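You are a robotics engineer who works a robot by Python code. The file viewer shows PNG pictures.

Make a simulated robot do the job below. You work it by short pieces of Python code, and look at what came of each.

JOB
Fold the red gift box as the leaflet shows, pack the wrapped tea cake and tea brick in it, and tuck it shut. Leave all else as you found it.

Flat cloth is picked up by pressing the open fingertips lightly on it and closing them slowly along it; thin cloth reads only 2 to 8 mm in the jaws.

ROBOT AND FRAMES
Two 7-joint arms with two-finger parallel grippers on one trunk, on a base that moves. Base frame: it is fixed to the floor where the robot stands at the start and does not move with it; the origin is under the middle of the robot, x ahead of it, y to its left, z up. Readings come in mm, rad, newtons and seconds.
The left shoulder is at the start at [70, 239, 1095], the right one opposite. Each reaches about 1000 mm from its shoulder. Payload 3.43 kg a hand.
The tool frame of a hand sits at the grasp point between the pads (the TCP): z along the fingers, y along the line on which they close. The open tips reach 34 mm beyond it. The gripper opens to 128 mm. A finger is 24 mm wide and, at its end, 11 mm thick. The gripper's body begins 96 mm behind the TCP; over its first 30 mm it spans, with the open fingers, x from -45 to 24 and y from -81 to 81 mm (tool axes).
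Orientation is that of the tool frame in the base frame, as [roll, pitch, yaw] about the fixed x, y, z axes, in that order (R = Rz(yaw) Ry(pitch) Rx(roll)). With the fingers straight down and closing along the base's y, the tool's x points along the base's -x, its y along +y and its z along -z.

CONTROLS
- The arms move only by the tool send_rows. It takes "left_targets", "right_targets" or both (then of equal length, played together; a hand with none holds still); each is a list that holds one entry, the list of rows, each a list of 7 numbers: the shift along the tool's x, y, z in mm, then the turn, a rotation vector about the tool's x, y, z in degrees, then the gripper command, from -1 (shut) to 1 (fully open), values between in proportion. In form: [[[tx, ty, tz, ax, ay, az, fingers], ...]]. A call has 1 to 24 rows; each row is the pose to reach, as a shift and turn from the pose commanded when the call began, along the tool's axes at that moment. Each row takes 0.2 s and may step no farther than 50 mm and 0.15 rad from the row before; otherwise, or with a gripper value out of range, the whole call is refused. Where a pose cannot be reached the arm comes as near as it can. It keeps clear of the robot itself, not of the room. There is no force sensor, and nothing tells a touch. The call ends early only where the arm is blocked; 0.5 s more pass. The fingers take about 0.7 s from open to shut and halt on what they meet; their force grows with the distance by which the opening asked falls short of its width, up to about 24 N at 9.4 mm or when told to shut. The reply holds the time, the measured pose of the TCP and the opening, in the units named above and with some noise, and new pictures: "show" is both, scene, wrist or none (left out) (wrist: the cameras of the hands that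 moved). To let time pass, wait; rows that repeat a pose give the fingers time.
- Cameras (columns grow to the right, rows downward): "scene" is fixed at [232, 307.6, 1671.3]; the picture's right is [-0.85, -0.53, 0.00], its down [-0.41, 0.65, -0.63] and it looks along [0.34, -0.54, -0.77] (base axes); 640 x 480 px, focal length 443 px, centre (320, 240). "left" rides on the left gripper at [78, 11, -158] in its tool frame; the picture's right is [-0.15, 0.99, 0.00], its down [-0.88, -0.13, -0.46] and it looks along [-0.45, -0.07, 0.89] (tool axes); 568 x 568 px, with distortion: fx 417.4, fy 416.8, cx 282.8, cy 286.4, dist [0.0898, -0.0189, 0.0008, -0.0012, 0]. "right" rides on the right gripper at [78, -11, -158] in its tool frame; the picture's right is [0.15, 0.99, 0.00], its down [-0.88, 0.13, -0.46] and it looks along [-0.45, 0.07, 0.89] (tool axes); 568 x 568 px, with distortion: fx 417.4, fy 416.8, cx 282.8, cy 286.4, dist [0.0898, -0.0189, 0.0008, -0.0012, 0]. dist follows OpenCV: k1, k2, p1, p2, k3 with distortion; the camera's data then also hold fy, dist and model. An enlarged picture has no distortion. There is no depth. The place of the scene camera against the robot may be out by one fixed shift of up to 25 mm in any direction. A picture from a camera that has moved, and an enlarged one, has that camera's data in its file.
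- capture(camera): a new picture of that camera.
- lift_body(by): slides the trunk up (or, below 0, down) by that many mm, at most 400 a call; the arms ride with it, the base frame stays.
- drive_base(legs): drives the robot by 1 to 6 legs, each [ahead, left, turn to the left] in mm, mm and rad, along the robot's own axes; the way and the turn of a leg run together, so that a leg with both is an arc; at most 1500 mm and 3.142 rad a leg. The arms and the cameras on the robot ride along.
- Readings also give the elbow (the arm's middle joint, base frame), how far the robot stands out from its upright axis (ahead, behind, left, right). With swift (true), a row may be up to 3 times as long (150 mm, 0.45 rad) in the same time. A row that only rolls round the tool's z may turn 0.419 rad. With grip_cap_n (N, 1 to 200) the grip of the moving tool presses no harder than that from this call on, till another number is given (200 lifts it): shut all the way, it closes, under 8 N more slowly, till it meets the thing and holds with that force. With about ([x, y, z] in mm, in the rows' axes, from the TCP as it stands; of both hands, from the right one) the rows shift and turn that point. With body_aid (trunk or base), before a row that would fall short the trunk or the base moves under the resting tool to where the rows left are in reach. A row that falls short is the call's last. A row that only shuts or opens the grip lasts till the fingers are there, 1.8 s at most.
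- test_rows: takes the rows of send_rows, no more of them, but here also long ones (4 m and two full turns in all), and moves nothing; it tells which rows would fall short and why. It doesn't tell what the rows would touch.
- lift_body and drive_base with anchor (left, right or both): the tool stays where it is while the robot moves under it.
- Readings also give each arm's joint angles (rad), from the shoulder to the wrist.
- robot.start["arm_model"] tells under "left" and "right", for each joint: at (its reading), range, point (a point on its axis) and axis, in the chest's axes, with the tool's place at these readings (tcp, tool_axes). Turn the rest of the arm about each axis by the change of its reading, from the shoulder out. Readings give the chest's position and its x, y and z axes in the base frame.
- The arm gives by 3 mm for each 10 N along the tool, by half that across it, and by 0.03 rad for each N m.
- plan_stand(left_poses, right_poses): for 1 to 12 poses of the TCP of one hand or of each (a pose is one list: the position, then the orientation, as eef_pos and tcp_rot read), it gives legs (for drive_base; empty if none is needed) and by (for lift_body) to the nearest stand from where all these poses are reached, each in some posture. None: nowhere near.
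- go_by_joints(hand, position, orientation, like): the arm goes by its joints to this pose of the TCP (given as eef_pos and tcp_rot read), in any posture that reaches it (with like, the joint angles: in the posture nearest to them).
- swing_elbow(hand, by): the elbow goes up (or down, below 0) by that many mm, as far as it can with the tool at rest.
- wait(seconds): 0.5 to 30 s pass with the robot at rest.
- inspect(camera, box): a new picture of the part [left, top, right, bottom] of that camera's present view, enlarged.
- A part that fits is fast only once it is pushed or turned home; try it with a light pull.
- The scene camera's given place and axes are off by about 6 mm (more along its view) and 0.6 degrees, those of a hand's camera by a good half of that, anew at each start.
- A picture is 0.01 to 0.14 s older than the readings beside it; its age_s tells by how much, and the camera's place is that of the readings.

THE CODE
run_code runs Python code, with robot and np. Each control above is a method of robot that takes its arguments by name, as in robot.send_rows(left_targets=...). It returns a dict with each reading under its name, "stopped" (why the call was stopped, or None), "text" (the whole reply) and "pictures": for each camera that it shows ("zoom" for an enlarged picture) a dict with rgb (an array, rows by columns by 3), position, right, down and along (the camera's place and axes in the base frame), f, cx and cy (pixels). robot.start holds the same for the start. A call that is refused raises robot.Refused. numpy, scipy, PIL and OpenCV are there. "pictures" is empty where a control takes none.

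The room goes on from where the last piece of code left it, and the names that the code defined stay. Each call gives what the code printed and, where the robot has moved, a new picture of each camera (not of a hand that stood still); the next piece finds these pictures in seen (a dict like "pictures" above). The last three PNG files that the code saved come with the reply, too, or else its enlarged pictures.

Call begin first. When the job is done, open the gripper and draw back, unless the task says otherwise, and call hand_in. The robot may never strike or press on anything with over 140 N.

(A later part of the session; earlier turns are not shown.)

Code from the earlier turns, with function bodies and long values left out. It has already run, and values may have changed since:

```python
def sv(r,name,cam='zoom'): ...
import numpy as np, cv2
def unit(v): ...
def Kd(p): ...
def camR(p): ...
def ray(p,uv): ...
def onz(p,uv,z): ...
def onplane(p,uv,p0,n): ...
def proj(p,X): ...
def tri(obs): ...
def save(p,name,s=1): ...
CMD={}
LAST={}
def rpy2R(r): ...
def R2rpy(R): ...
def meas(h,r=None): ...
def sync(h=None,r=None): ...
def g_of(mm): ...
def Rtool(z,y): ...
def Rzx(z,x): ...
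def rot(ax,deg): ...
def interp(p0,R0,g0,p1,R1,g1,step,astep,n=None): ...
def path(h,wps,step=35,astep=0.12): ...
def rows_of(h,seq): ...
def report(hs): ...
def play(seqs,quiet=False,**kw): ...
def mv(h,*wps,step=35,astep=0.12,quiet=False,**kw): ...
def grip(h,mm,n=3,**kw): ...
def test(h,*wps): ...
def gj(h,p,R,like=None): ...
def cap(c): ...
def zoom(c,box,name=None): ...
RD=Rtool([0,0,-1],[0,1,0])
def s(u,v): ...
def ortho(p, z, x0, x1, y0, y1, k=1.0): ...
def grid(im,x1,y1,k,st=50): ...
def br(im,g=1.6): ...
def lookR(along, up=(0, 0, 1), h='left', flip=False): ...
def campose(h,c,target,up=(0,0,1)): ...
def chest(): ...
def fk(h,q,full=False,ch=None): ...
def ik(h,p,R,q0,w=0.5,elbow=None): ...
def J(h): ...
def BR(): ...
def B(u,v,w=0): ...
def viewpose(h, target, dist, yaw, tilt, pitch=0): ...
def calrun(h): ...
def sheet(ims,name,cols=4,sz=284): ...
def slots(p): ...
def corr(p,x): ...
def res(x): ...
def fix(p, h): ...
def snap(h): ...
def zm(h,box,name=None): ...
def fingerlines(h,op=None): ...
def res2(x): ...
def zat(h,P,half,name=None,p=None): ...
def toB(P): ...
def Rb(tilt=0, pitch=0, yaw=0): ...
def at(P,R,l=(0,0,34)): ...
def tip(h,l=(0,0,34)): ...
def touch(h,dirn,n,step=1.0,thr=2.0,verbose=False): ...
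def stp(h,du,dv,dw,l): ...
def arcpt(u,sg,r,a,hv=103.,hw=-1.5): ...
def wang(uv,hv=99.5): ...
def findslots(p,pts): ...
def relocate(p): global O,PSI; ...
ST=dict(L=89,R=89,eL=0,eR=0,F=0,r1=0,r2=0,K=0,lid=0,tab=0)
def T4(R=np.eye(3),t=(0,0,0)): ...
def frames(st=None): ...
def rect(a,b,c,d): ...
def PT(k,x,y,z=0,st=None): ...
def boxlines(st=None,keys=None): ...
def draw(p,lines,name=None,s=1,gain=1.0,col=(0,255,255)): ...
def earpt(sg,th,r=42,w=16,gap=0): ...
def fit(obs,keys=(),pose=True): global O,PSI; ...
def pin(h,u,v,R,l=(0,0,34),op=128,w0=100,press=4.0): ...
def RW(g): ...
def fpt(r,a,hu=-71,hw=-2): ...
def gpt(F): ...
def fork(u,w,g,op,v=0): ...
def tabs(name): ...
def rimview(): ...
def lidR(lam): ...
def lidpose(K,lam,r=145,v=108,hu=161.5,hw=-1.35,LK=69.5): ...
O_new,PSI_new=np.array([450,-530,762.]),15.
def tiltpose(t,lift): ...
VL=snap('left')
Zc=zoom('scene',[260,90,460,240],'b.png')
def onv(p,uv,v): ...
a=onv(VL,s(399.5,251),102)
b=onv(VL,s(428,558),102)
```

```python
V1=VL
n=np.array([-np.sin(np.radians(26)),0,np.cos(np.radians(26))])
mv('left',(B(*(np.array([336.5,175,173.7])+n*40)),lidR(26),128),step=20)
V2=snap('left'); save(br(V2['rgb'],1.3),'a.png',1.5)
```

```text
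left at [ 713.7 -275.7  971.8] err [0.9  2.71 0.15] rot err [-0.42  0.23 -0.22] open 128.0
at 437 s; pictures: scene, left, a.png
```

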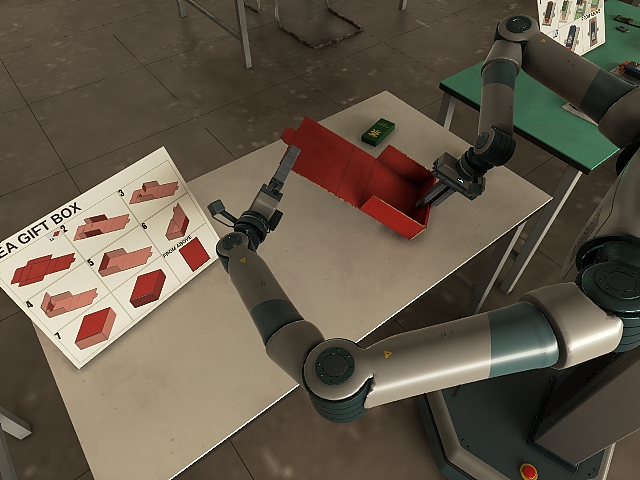

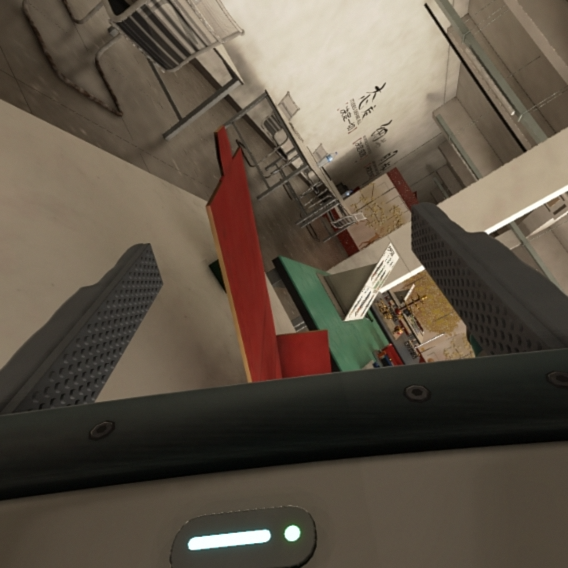

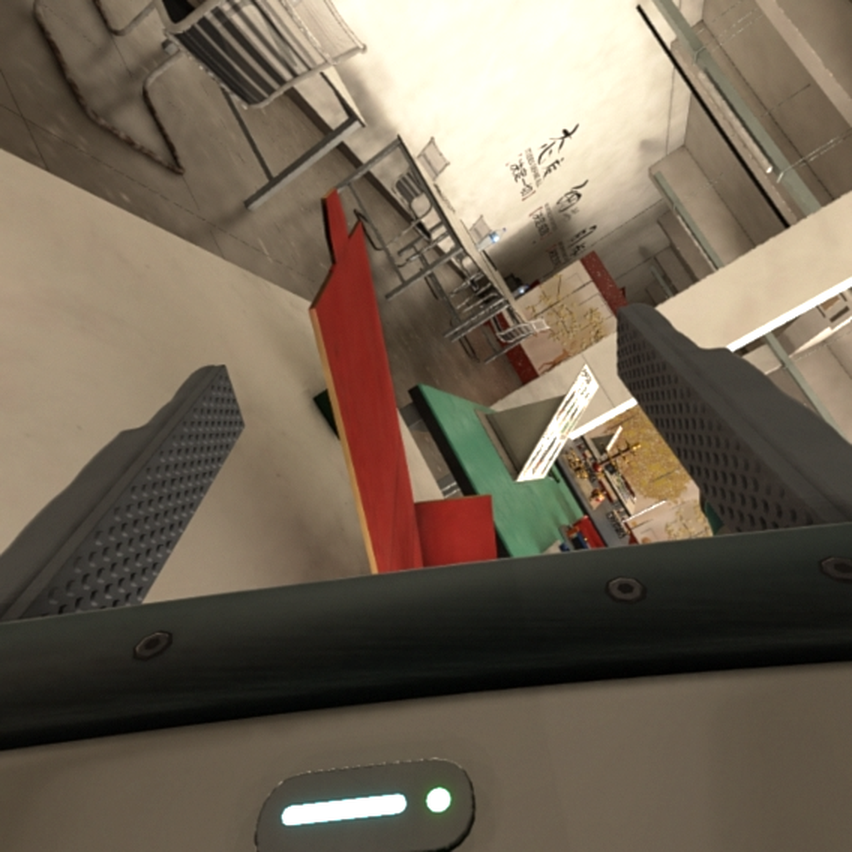

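```python
P,e=tri([(V1,s(399.5,251)),(V2,s(312,309))]); print(toB(P),e)
print(onv(V2,s(312,309),102),onv(V2,s(360,223),-102),onv(V2,s(374,570),102))
mv('left',(B(335.5,175,173.3),lidR(26),44),step=20,quiet=True)
mv('left',(B(335.5,109,173.3),lidR(26)),step=15)
V=snap('left'); z=zat('left',meas('left')[0]+meas('left')[1]@[0,0,20],110,p=V); draw(z,fingerlines('left'),'a.png',1.5,1.3)
```

```text
[352.53 105.86 181.2 ] [0.9, 0.9]
[352.89 102.   180.08] [ 351.85 -102.    179.11] [237.12 102.   124.05]
left at [ 746.1 -336.1  934.6] err [ 0.24  1.78 -0.7 ] rot err [-0.33  0.08 -0.13] open 44.1
at 440 s; pictures: scene, left, a.png
```

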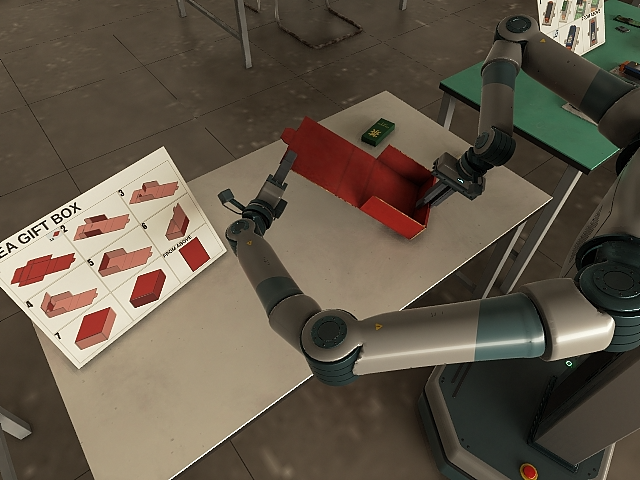

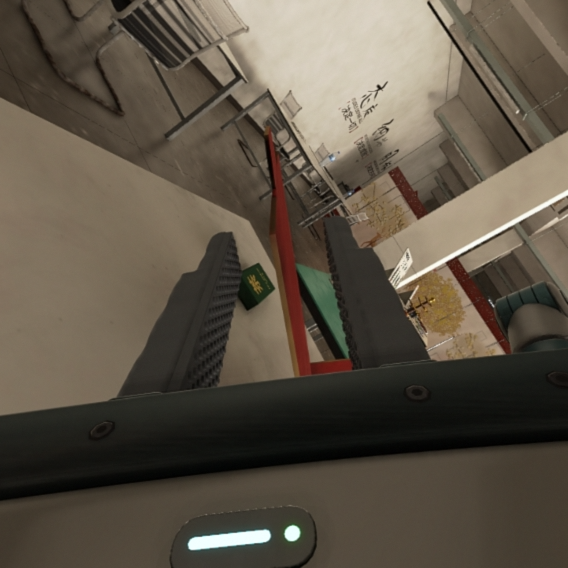

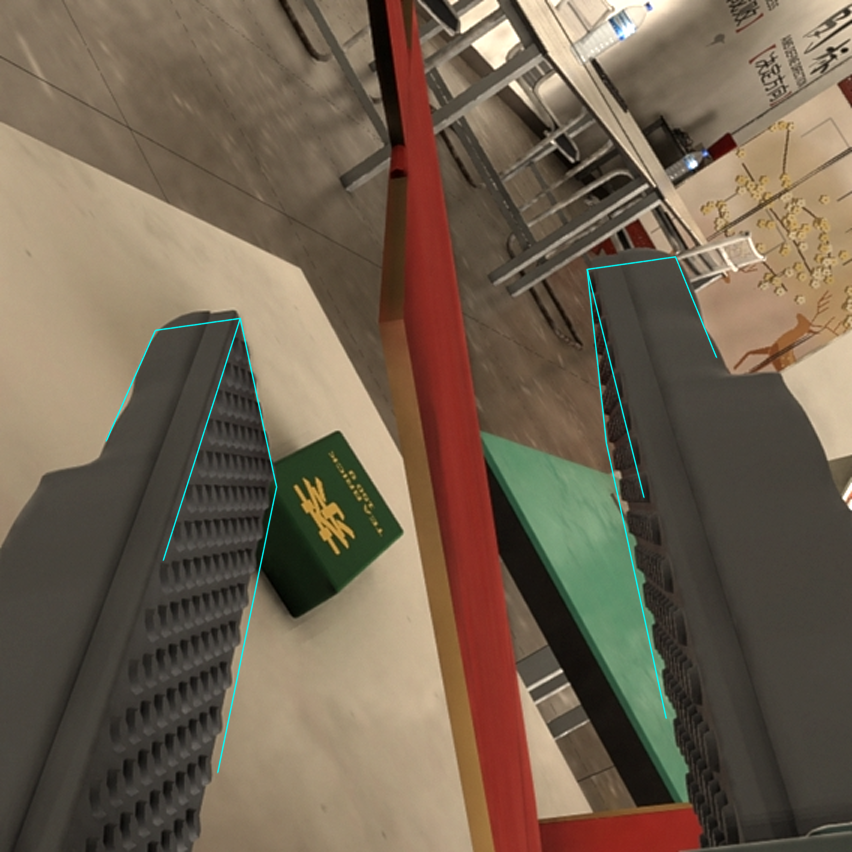

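```python
grip('left',12,n=2,grip_cap_n=200); grip('left',0,n=3)
V=snap('left'); z=zat('left',meas('left')[0]+meas('left')[1]@[10,0,40],110,p=V); save(br(z['rgb'],1.3),'a.png',1.5); ZL=z; PL=meas('left')
mv('right',tiltpose(28,0.5),step=2)
grip('right',14,n=2,grip_cap_n=200); grip('right',20,n=2); grip('right',40,n=2)
```

```text
left at [ 745.6 -336.6  934.3] err [-0.26  1.28 -1.  ] rot err [-0.26  0.21 -0.14] open 12.3
left at [ 745.9 -336.2  934.8] err [ 0.04  1.68 -0.5 ] rot err [-0.04 -0.02 -0.18] open 2.1
right at [ 427.9 -537.2  814.6] err [ 1.13 -0.98 -1.  ] rot err [-0.14 -0.15 -0.03] open 9.3
right at [ 427.3 -537.7  815.4] err [ 0.53 -1.48 -0.2 ] rot err [-0.17 -0.04 -0.03] open 14.4
right at [ 427.  -538.1  815. ] err [ 0.23 -1.88 -0.6 ] rot err [-0.11 -0.02 -0.03] open 20.2
right at [ 427.2 -538.1  815.3] err [ 0.43 -1.88 -0.3 ] rot err [-0.22 -0.05 -0.03] open 40.2
at 445 s; pictures: scene, right, left, a.png
```

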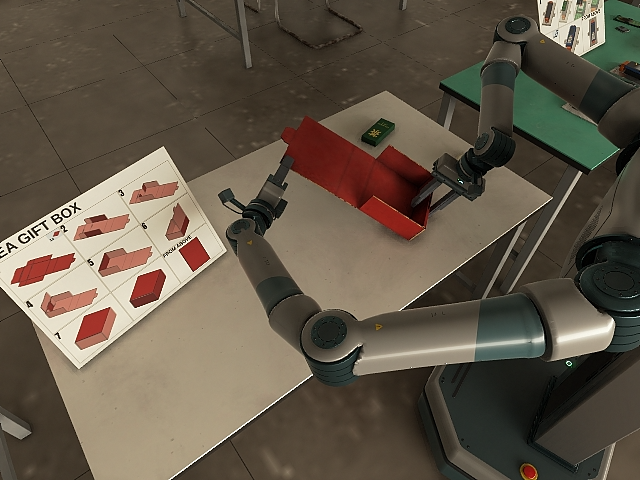

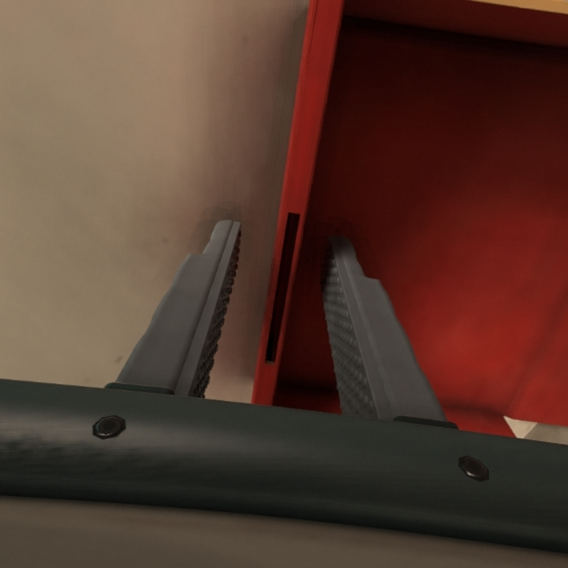

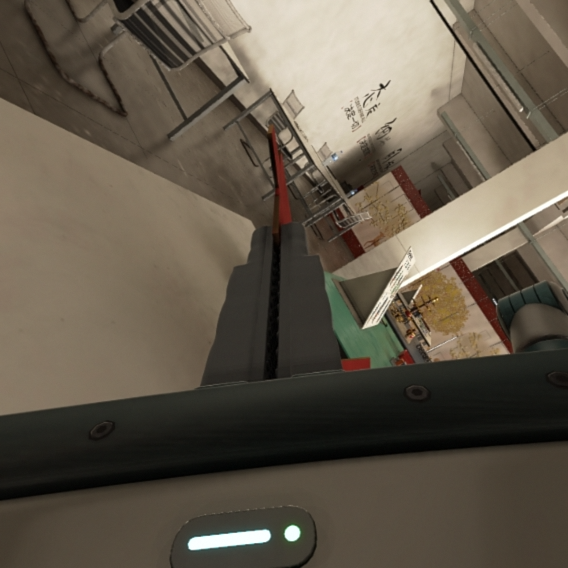

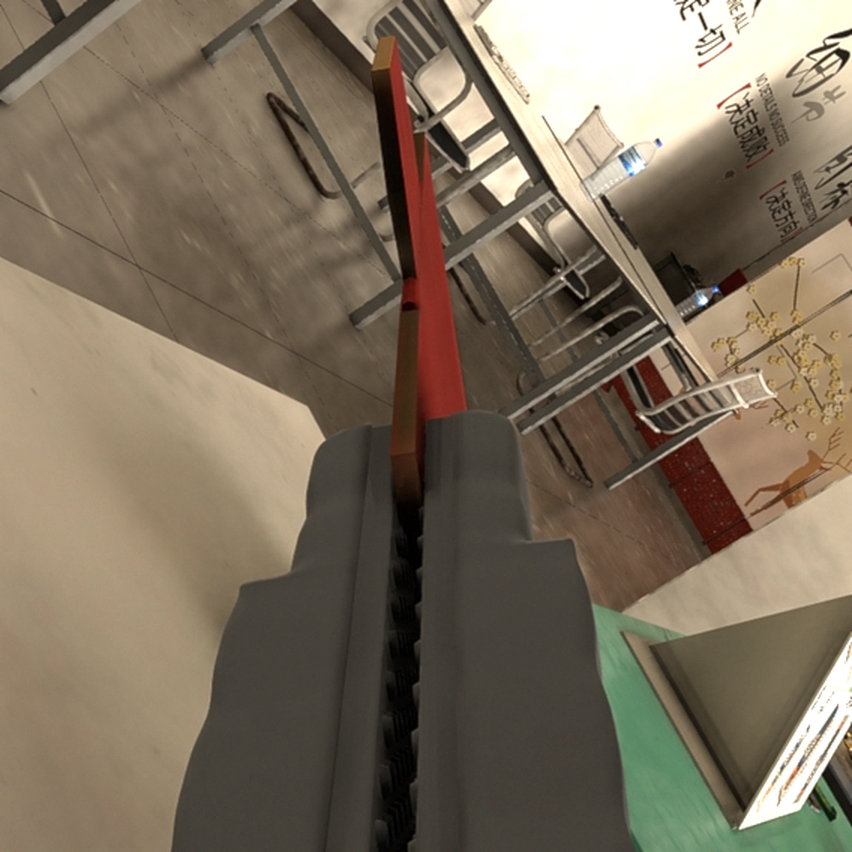

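```python
p,R=CMD['right']; mv('right',(p-R[:,2]*75,),step=20,quiet=True)
mv('right',(B(-40,0,190),Rb(0,12,-45),128),(B(-20,0,190),Rb(0,12,0)),astep=0.14,quiet=True)
RL_=142.; VG=109.
def lidpose(K,lam,t=0,du=0,dw=0,dv=0,hu=162.,hw=-1.35,LK=71.):
    k,l,t=np.radians([K+t,lam,t])
    return B(du+hu*np.cos(t)+LK*np.cos(k)+RL_*np.cos(l),VG+dv,dw+hw+hu*np.sin(t)+LK*np.sin(k)+RL_*np.sin(l)),lidR(lam)
print(toB(lidpose(-2,26,28)[0]),toB(CMD['left'][0]))
mv('left',*[lidpose(-2+32*a,26+34*a,28*(1-a)) for a in np.linspace(0.1,1,10)],step=12)
print(J('left'),LAST['r']['left_elbow'])
V=snap('right'); ST.update(K=30,lid=30); draw(V,boxlines(),'a.png',1.5,1.3)
```

```text
STOPPED None
t: 445.7
left_eef_pos: [745.9, -336.4, 934.4]
left_tcp_rot: [1.571, -0.456, 0.259]
left_opening: 2.1
left_joint angles: [1.309, 0.737, -1.477, 1.204, -0.009, 0.799, -0.665]
left_elbow: [376.9, 29.3, 993.4]
right_eef_pos: [404.6, -543.8, 865.5]
right_tcp_rot: [2.66, 0.004, 1.832]
right_opening: 40.2
right_joint angles: [1.799, 0.483, -1.82, 2.519, -2.054, 1.415, 0.22]
right_elbow: [386.7, -884.7, 1158.6]
right hand out of reach, approached as far as the arm can: row 4 (row 4: joint 4 at its end (1 is at the shoulder); short by 19.0 mm and 0.0 rad)
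right joints allow a turn about the tool's z of: [3.142, -3.84]
trunk travel left (down, up): [-559.0, 381.0]
robot x, y, heading: [-46.7, -451.4, -0.052]
stands out: [816.0, 299.0, 577.0, 489.0]
chest position: [-42.8, -450.9, 1077.2]
chest axes: [[0.9986, -0.0536, -0.0045], [0.0536, 0.9986, -0.0007], [0.0045, 0.0004, 1.0]]
right at [ 404.6 -543.8  865.5] err [ 11.84   1.54 -16.32] rot err [-0.33  0.33 -0.03] open 40.2
Traceback (most recent call last):
  File "code106", line 2, in <module>
    p,R=CMD['right']; mv('right',(p-R[:,2]*75,),step=20,quiet=True)
                      ~~^^^^^^^^^^^^^^^^^^^^^^^^^^^^^^^^^^^^^^^^^^^
RuntimeError: stopped
at 446 s; pictures: scene, right
```

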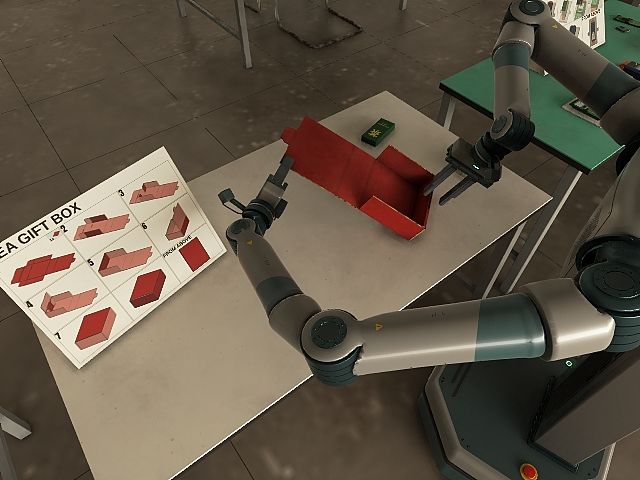

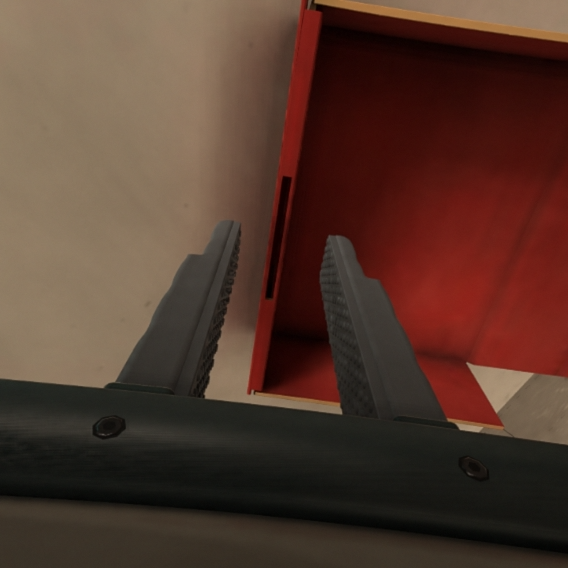

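```python
mv('right',(B(-35,0,150),Rb(0,14,-90)),(B(10,0,200),Rb(0,6,-45),128),(B(25,0,200),Rb(0,6,0)),astep=0.14,quiet=True)
RL_=142.; VG=109.
def lidpose(K,lam,t=0,du=0,dw=0,dv=0,hu=162.,hw=-1.35,LK=71.):
    k,l,t=np.radians([K+t,lam,t])
    return B(du+hu*np.cos(t)+LK*np.cos(k)+RL_*np.cos(l),VG+dv,dw+hw+hu*np.sin(t)+LK*np.sin(k)+RL_*np.sin(l)),lidR(lam)
print(toB(lidpose(-2,26,28)[0]),toB(CMD['left'][0]))
wl=[lidpose(-2+32*a,26+34*a,28*(1-a),du=45*a*a) for a in np.linspace(0.1,1,10)]
print([toB(w[0]).round().tolist() for w in wl])
mv('left',*wl,step=12)
print(J('left'),LAST['r']['left_elbow'])
O=B(45,0,0)
V=snap('right'); ST.update(K=30,lid=30); draw(V,boxlines(),'a.png',1.5,1.3)
```

```text
[334.48 109.   168.08] [335.5 109.  173.3]
[[334.0, 109.0, 169.0], [334.0, 109.0, 169.0], [334.0, 109.0, 169.0], [335.0, 109.0, 169.0], [335.0, 109.0, 168.0], [335.0, 109.0, 167.0], [336.0, 109.0, 165.0], [337.0, 109.0, 163.0], [338.0, 109.0, 160.0], [339.0, 109.0, 157.0]]
left at [ 750.3 -335.8  918.1] err [ 0.59  1.05 -1.03] rot err [-0.2   0.67 -0.26] open 2.1
[ 1.22  0.71 -1.34  1.17 -0.14  0.83 -1.19] [375.0, 20.5, 964.5]
at 452 s; pictures: scene, right, left, a.png
```

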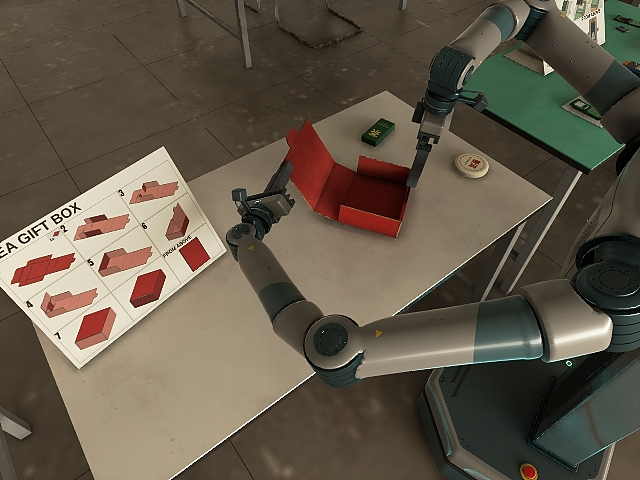

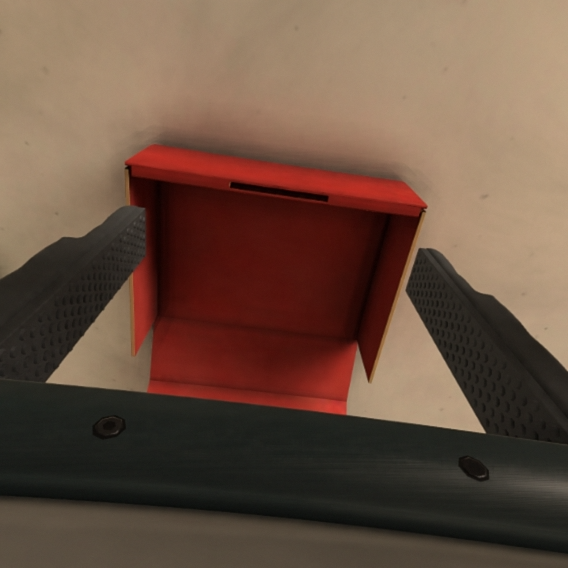

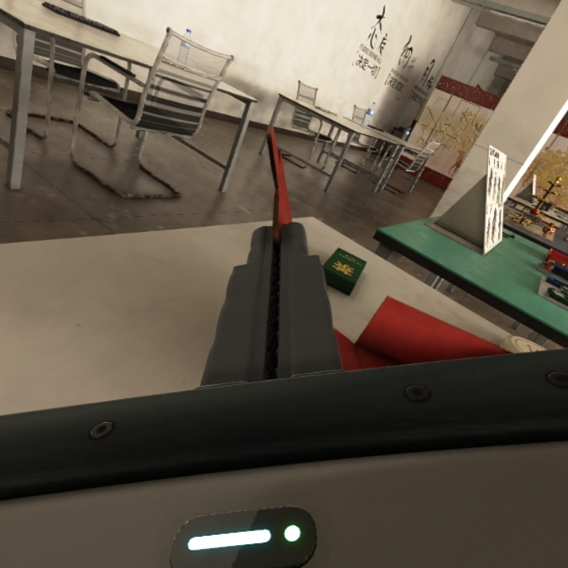

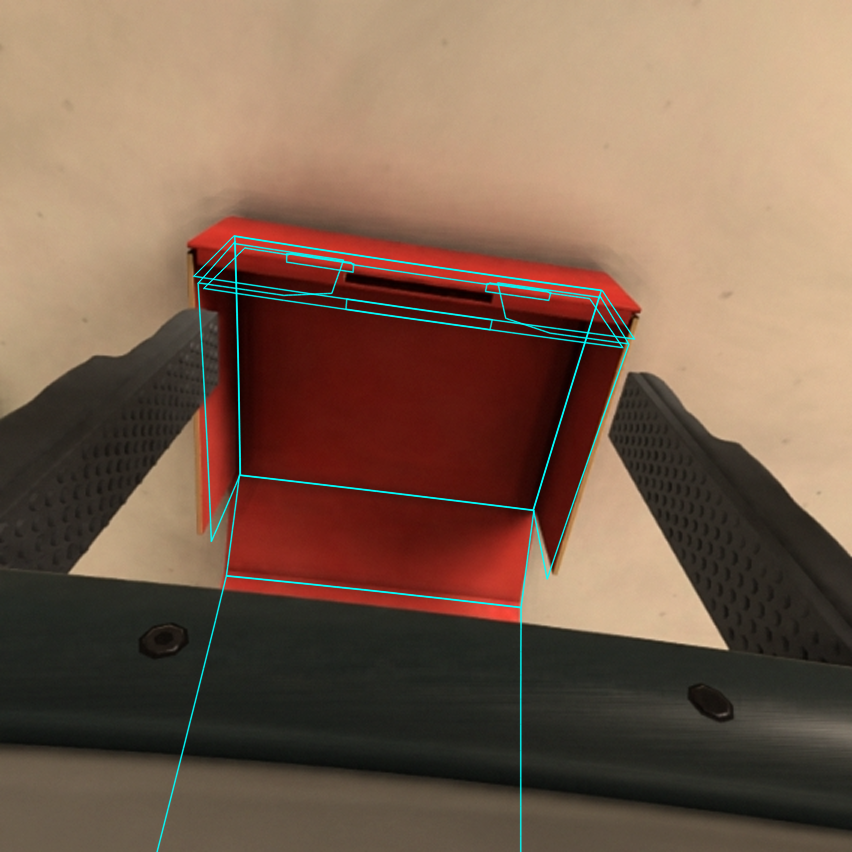

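```python
RS=Rb(0,18,0); SP=(-12,0,34)
mv('right',at(B(-30,0,110),RS,SP)+(100,),at(B(-22,0,22),RS,SP),step=25,quiet=True)
mv('right',at(B(-1,0,22),RS,SP),step=5)
wl=[lidpose(K,np.interp(K,[30,90],[60,92])) for K in range(35,81,5)]
mv('left',*wl,step=10)
print(J('left'),LAST['r']['left_elbow'],tip('right',SP))
V=snap('right'); ST.update(K=80,lid=7); draw(V,boxlines(),'a.png',1.5,1.3)
```

```text
right at [ 467.7 -523.8  811. ] err [-3.63  0.49 -1.63] rot err [-0.01  0.36  0.47] open 99.8
left at [ 642.9 -362.7  974.3] err [1.28 3.11 1.97] rot err [ 0.04 -0.97  0.2 ] open 2.2
[ 1.18  0.91 -1.26  1.71 -0.27  0.49 -1.49] [322.1, 88.9, 978.4] [-4.14  1.58 20.14]
at 460 s; pictures: scene, right, left, a.png
```

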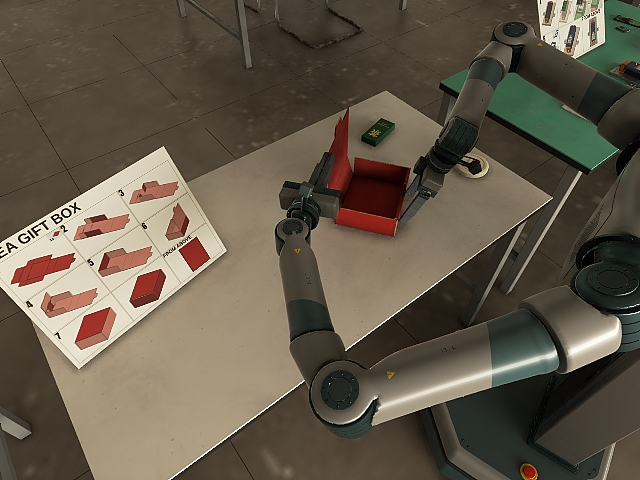

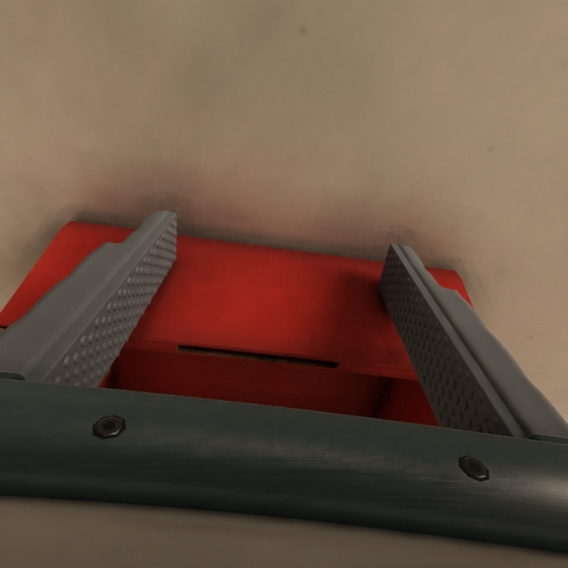

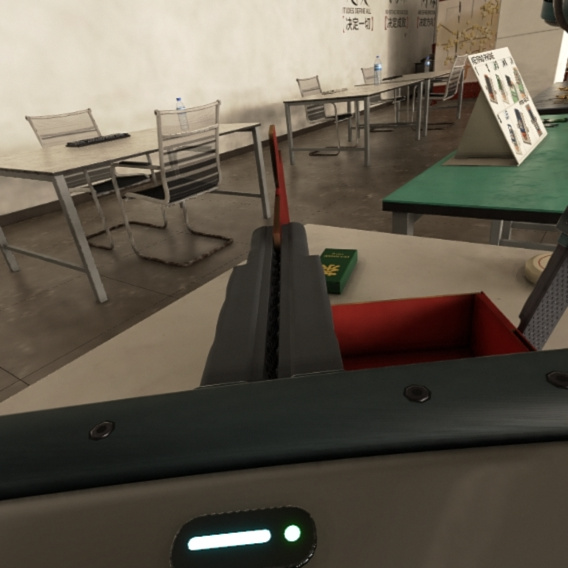

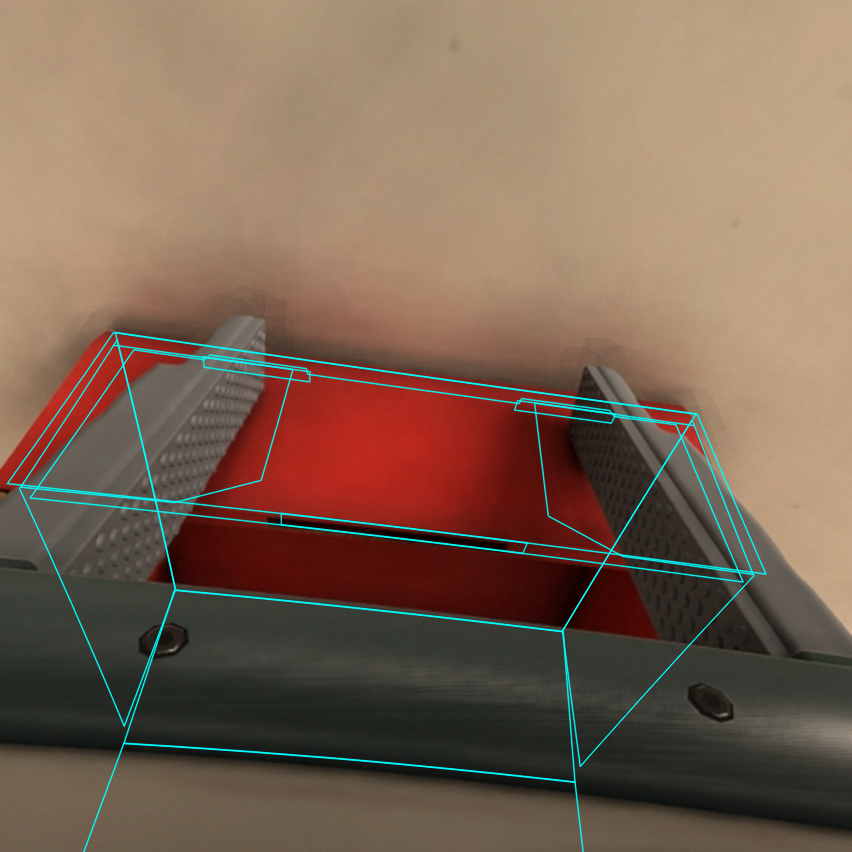

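```python
mv('right',at(B(1,0,23),RS,SP),step=2)
mv('left',*[lidpose(K,92,dw=-1) for K in (84,87,89)],step=3)
print(tip('right',SP))
Zc=zoom('scene',[310,130,430,250]); save(br(Zc['rgb'],1.4),'a.png',1.5)
```

```text
right at [ 472.4 -522.   812.4] err [-0.86  1.77 -1.23] rot err [-0.04  0.47  0.36] open 99.8
left at [ 620.  -369.8  974.1] err [1.85 2.3  1.55] rot err [ 0.19 -1.13  0.6 ] open 2.3
[ 0.67  2.15 21.74]
at 463 s; pictures: scene, left, a.png
```

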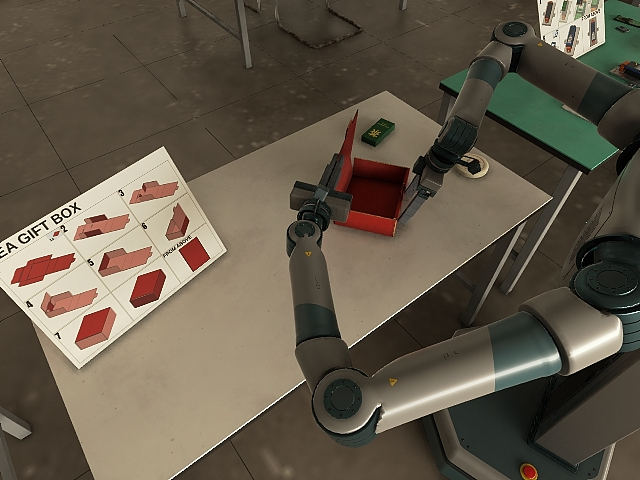

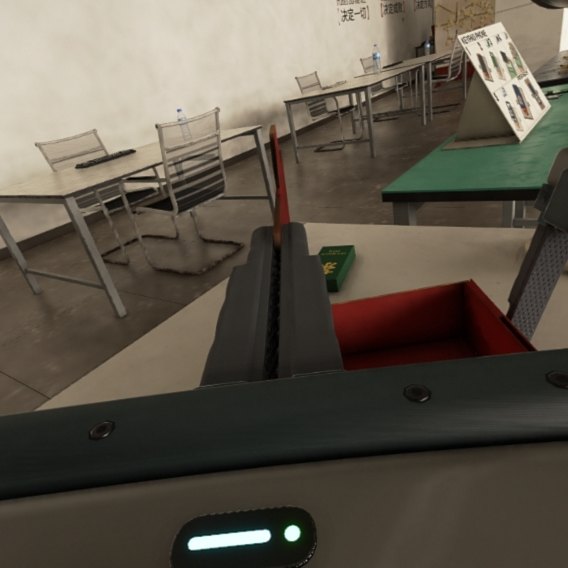

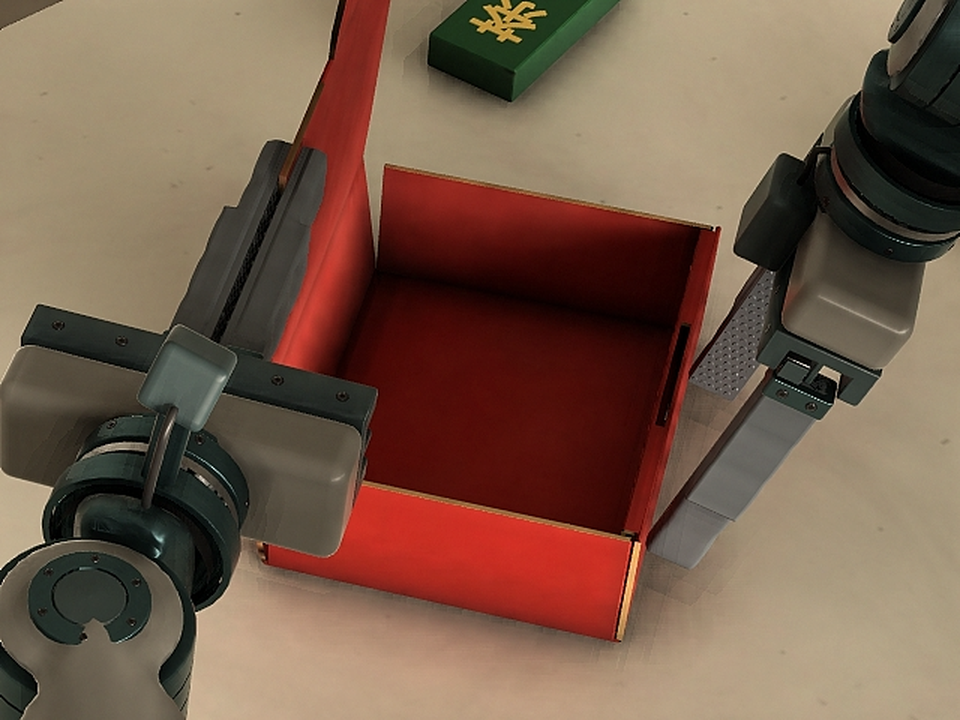

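```python
mv('left',lidpose(90,91,du=-4,dw=-1),lidpose(90,90,du=-8,dw=-1),step=2)
print(tip('right',SP))
Zc=zoom('scene',[310,130,430,250]); save(br(Zc['rgb'],1.4),'a.png',1.5)
```

```text
left at [ 616.4 -370.9  974.3] err [2.39 2.31 1.65] rot err [ 0.2  -1.41  0.43] open 3.3
[ 0.57  2.18 21.84]
at 464 s; pictures: scene, left, a.png
```

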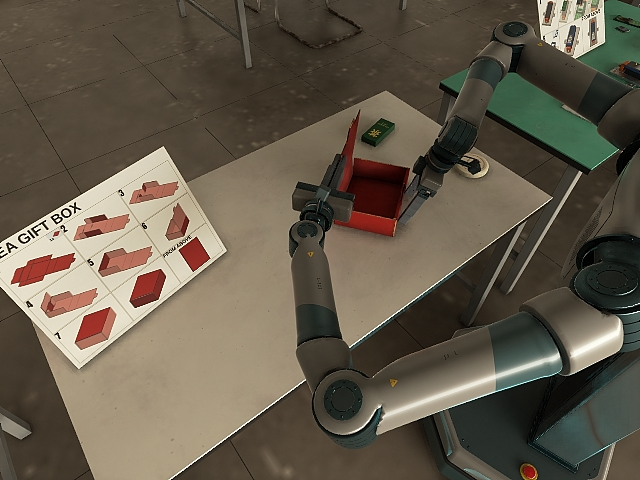

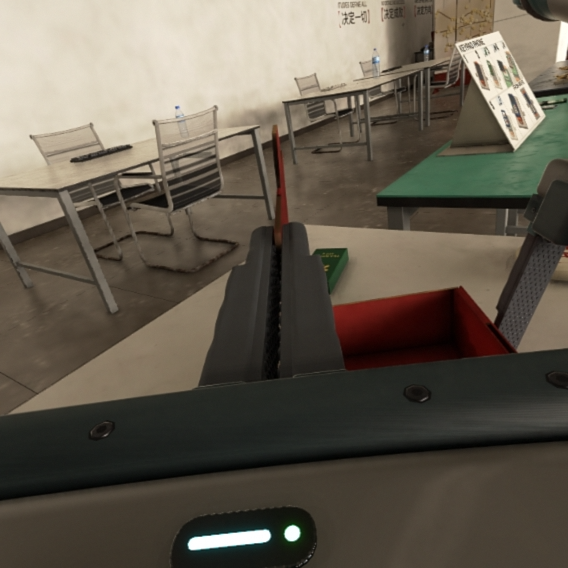

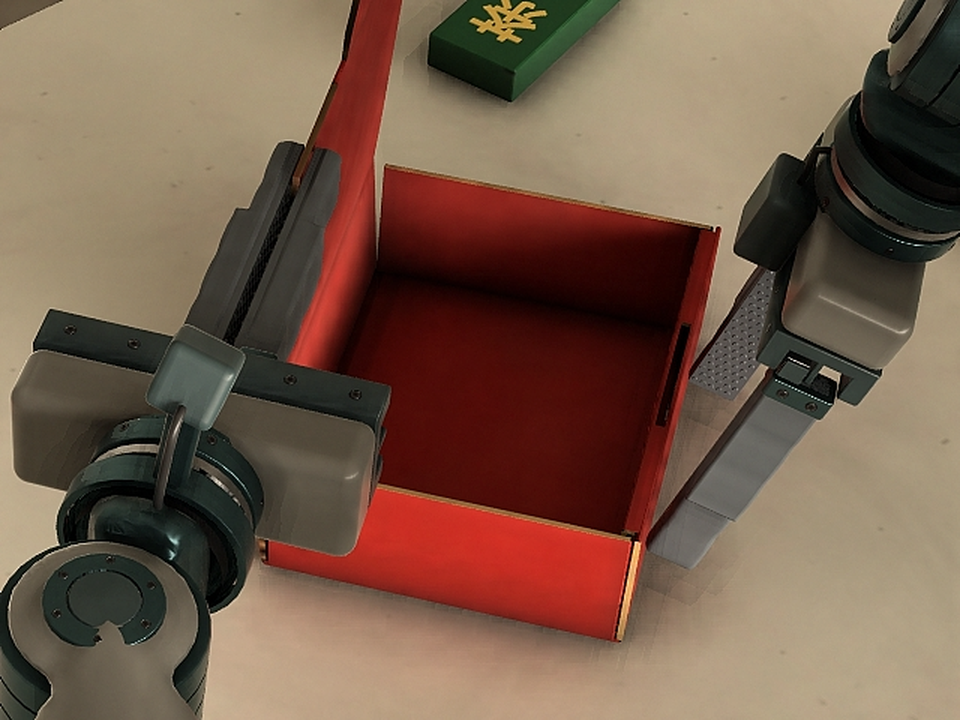

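```python
mv('left',*[lidpose(K,np.interp(K,[52,90],[60,90]),du=np.interp(K,[52,90],[0,-5]),dw=-1) for K in (85,80,74,68,62,56,52)],step=10)
mv('right',at(B(-20,0,25),RS,SP),at(B(-25,0,110),RS,SP),(B(40,-10,200),Rb(0),128),step=25,quiet=True)
Vb=snap('right'); ST.update(K=52,lid=8); draw(Vb,boxlines(keys=('base','L','R','F','r1','K')),'a.png',1.5,1.3)
mv('right',([440,-810,960],RD),quiet=True)
C1=snap('right'); save(C1,'b.png',1.5)
mv('right',([385,-760,960],RD),quiet=True)
C2=snap('right'); save(C2,'c.png',1.5)
```

```text
left at [ 733.1 -338.3  940.2] err [0.56 3.15 1.63] rot err [ 0.08 -0.5   0.38] open 2.0
at 474 s; pictures: scene, right, left, a.png, b.png, c.png
```

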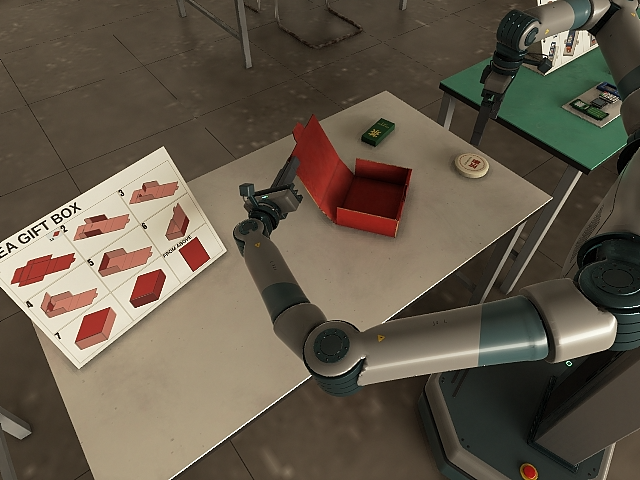

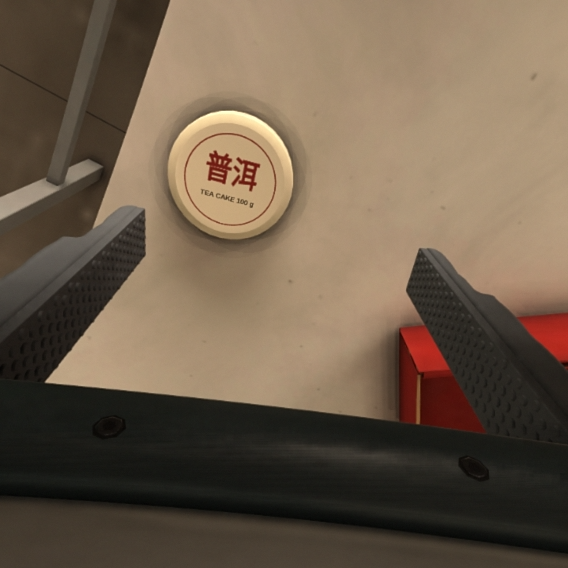

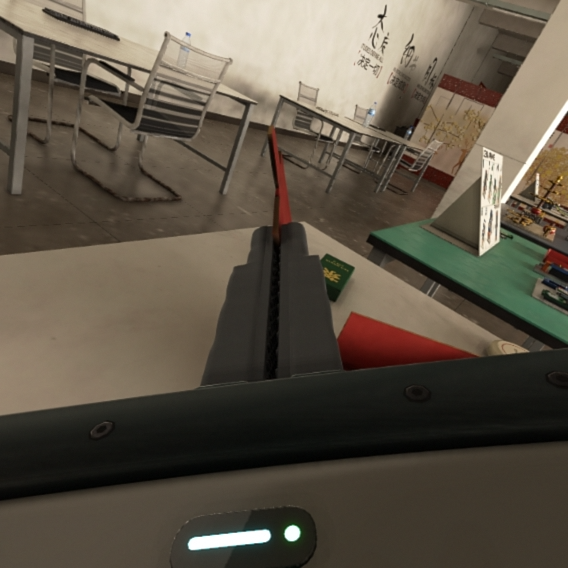

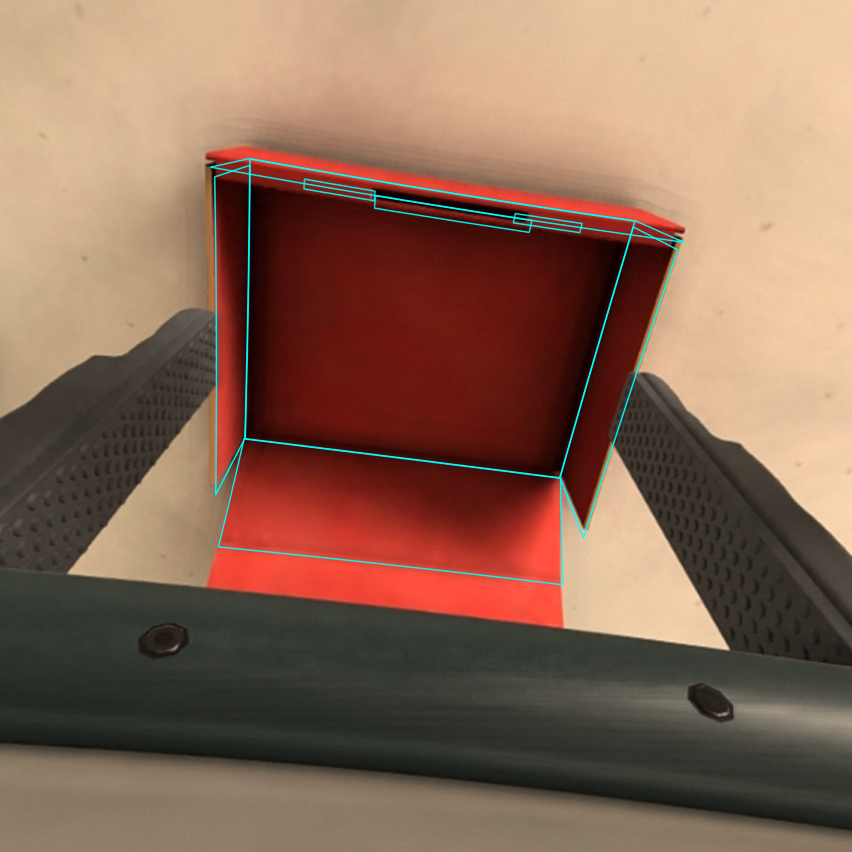

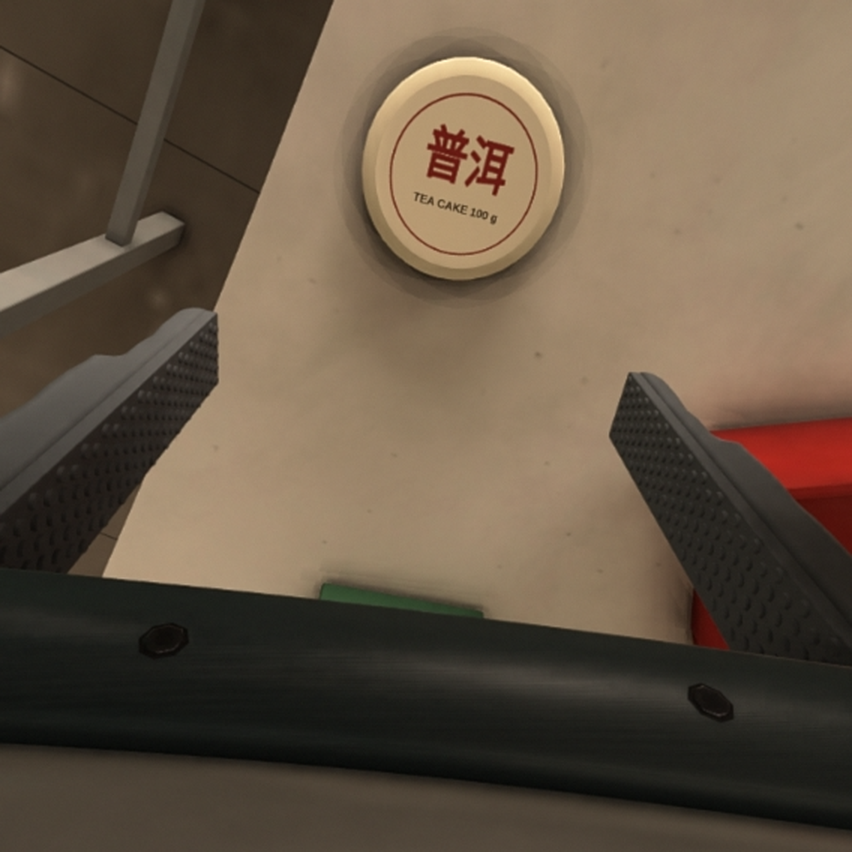

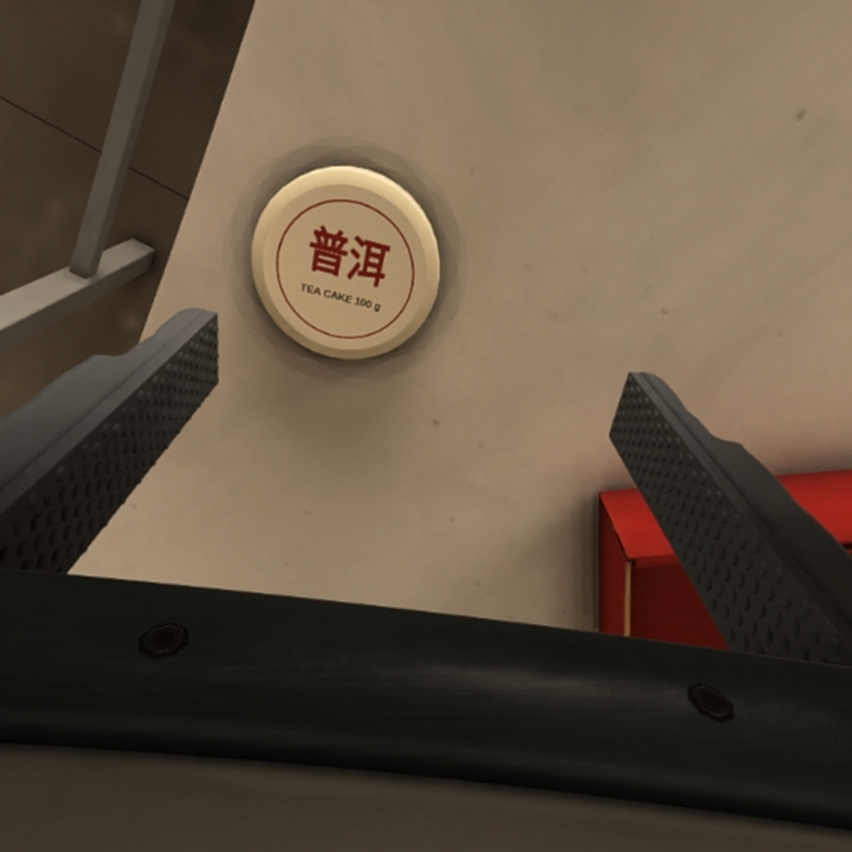

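```python
P,e=tri([(C1,s(497,217)),(C2,s(380,306))]); print('label',P,e)
P2,e=tri([(C1,s(414,197)),(C2,s(301,287))]); print('label',P2,e)
zc=(P[2]+P2[2])/2
def circ(pts):
    pts=np.array(pts)[:,:2]; A=np.c_[2*pts,np.ones(len(pts))]; x=np.linalg.lstsq(A,(pts**2).sum(1),rcond=None)[0]; return x[:2],np.sqrt(x[2]+x[0]**2+x[1]**2)
print(circ([onz(C1,s(*uv),zc) for uv in [(390,174),(466,93),(537,178),(461,254)]]))
print(circ([onz(C1,s(*uv),zc-6) for uv in [(362,170),(467,57),(565,168),(461,280)]]),circ([onz(C2,s(*uv),zc-6) for uv in [(251,258),(344,166),(440,266),(348,358)]]))
mv('right',([690,-770,930],RD),quiet=True); K1=snap('right'); save(K1,'a.png',1.5)
mv('right',([640,-850,930],RD),quiet=True); K2=snap('right'); save(K2,'b.png',1.5)
```

```text
label [ 405.79 -777.69  777.57] [0.4, 0.4]
label [ 402.75 -820.62  775.04] [0.2, 0.2]
(array([ 390.53, -797.83]), np.float64(36.12217516717947))
(array([ 390.82, -797.51]), np.float64(50.607571001741505)) (array([ 390.98, -797.63]), np.float64(50.412371515443404))
at 477 s; pictures: scene, right, a.png, b.png
```

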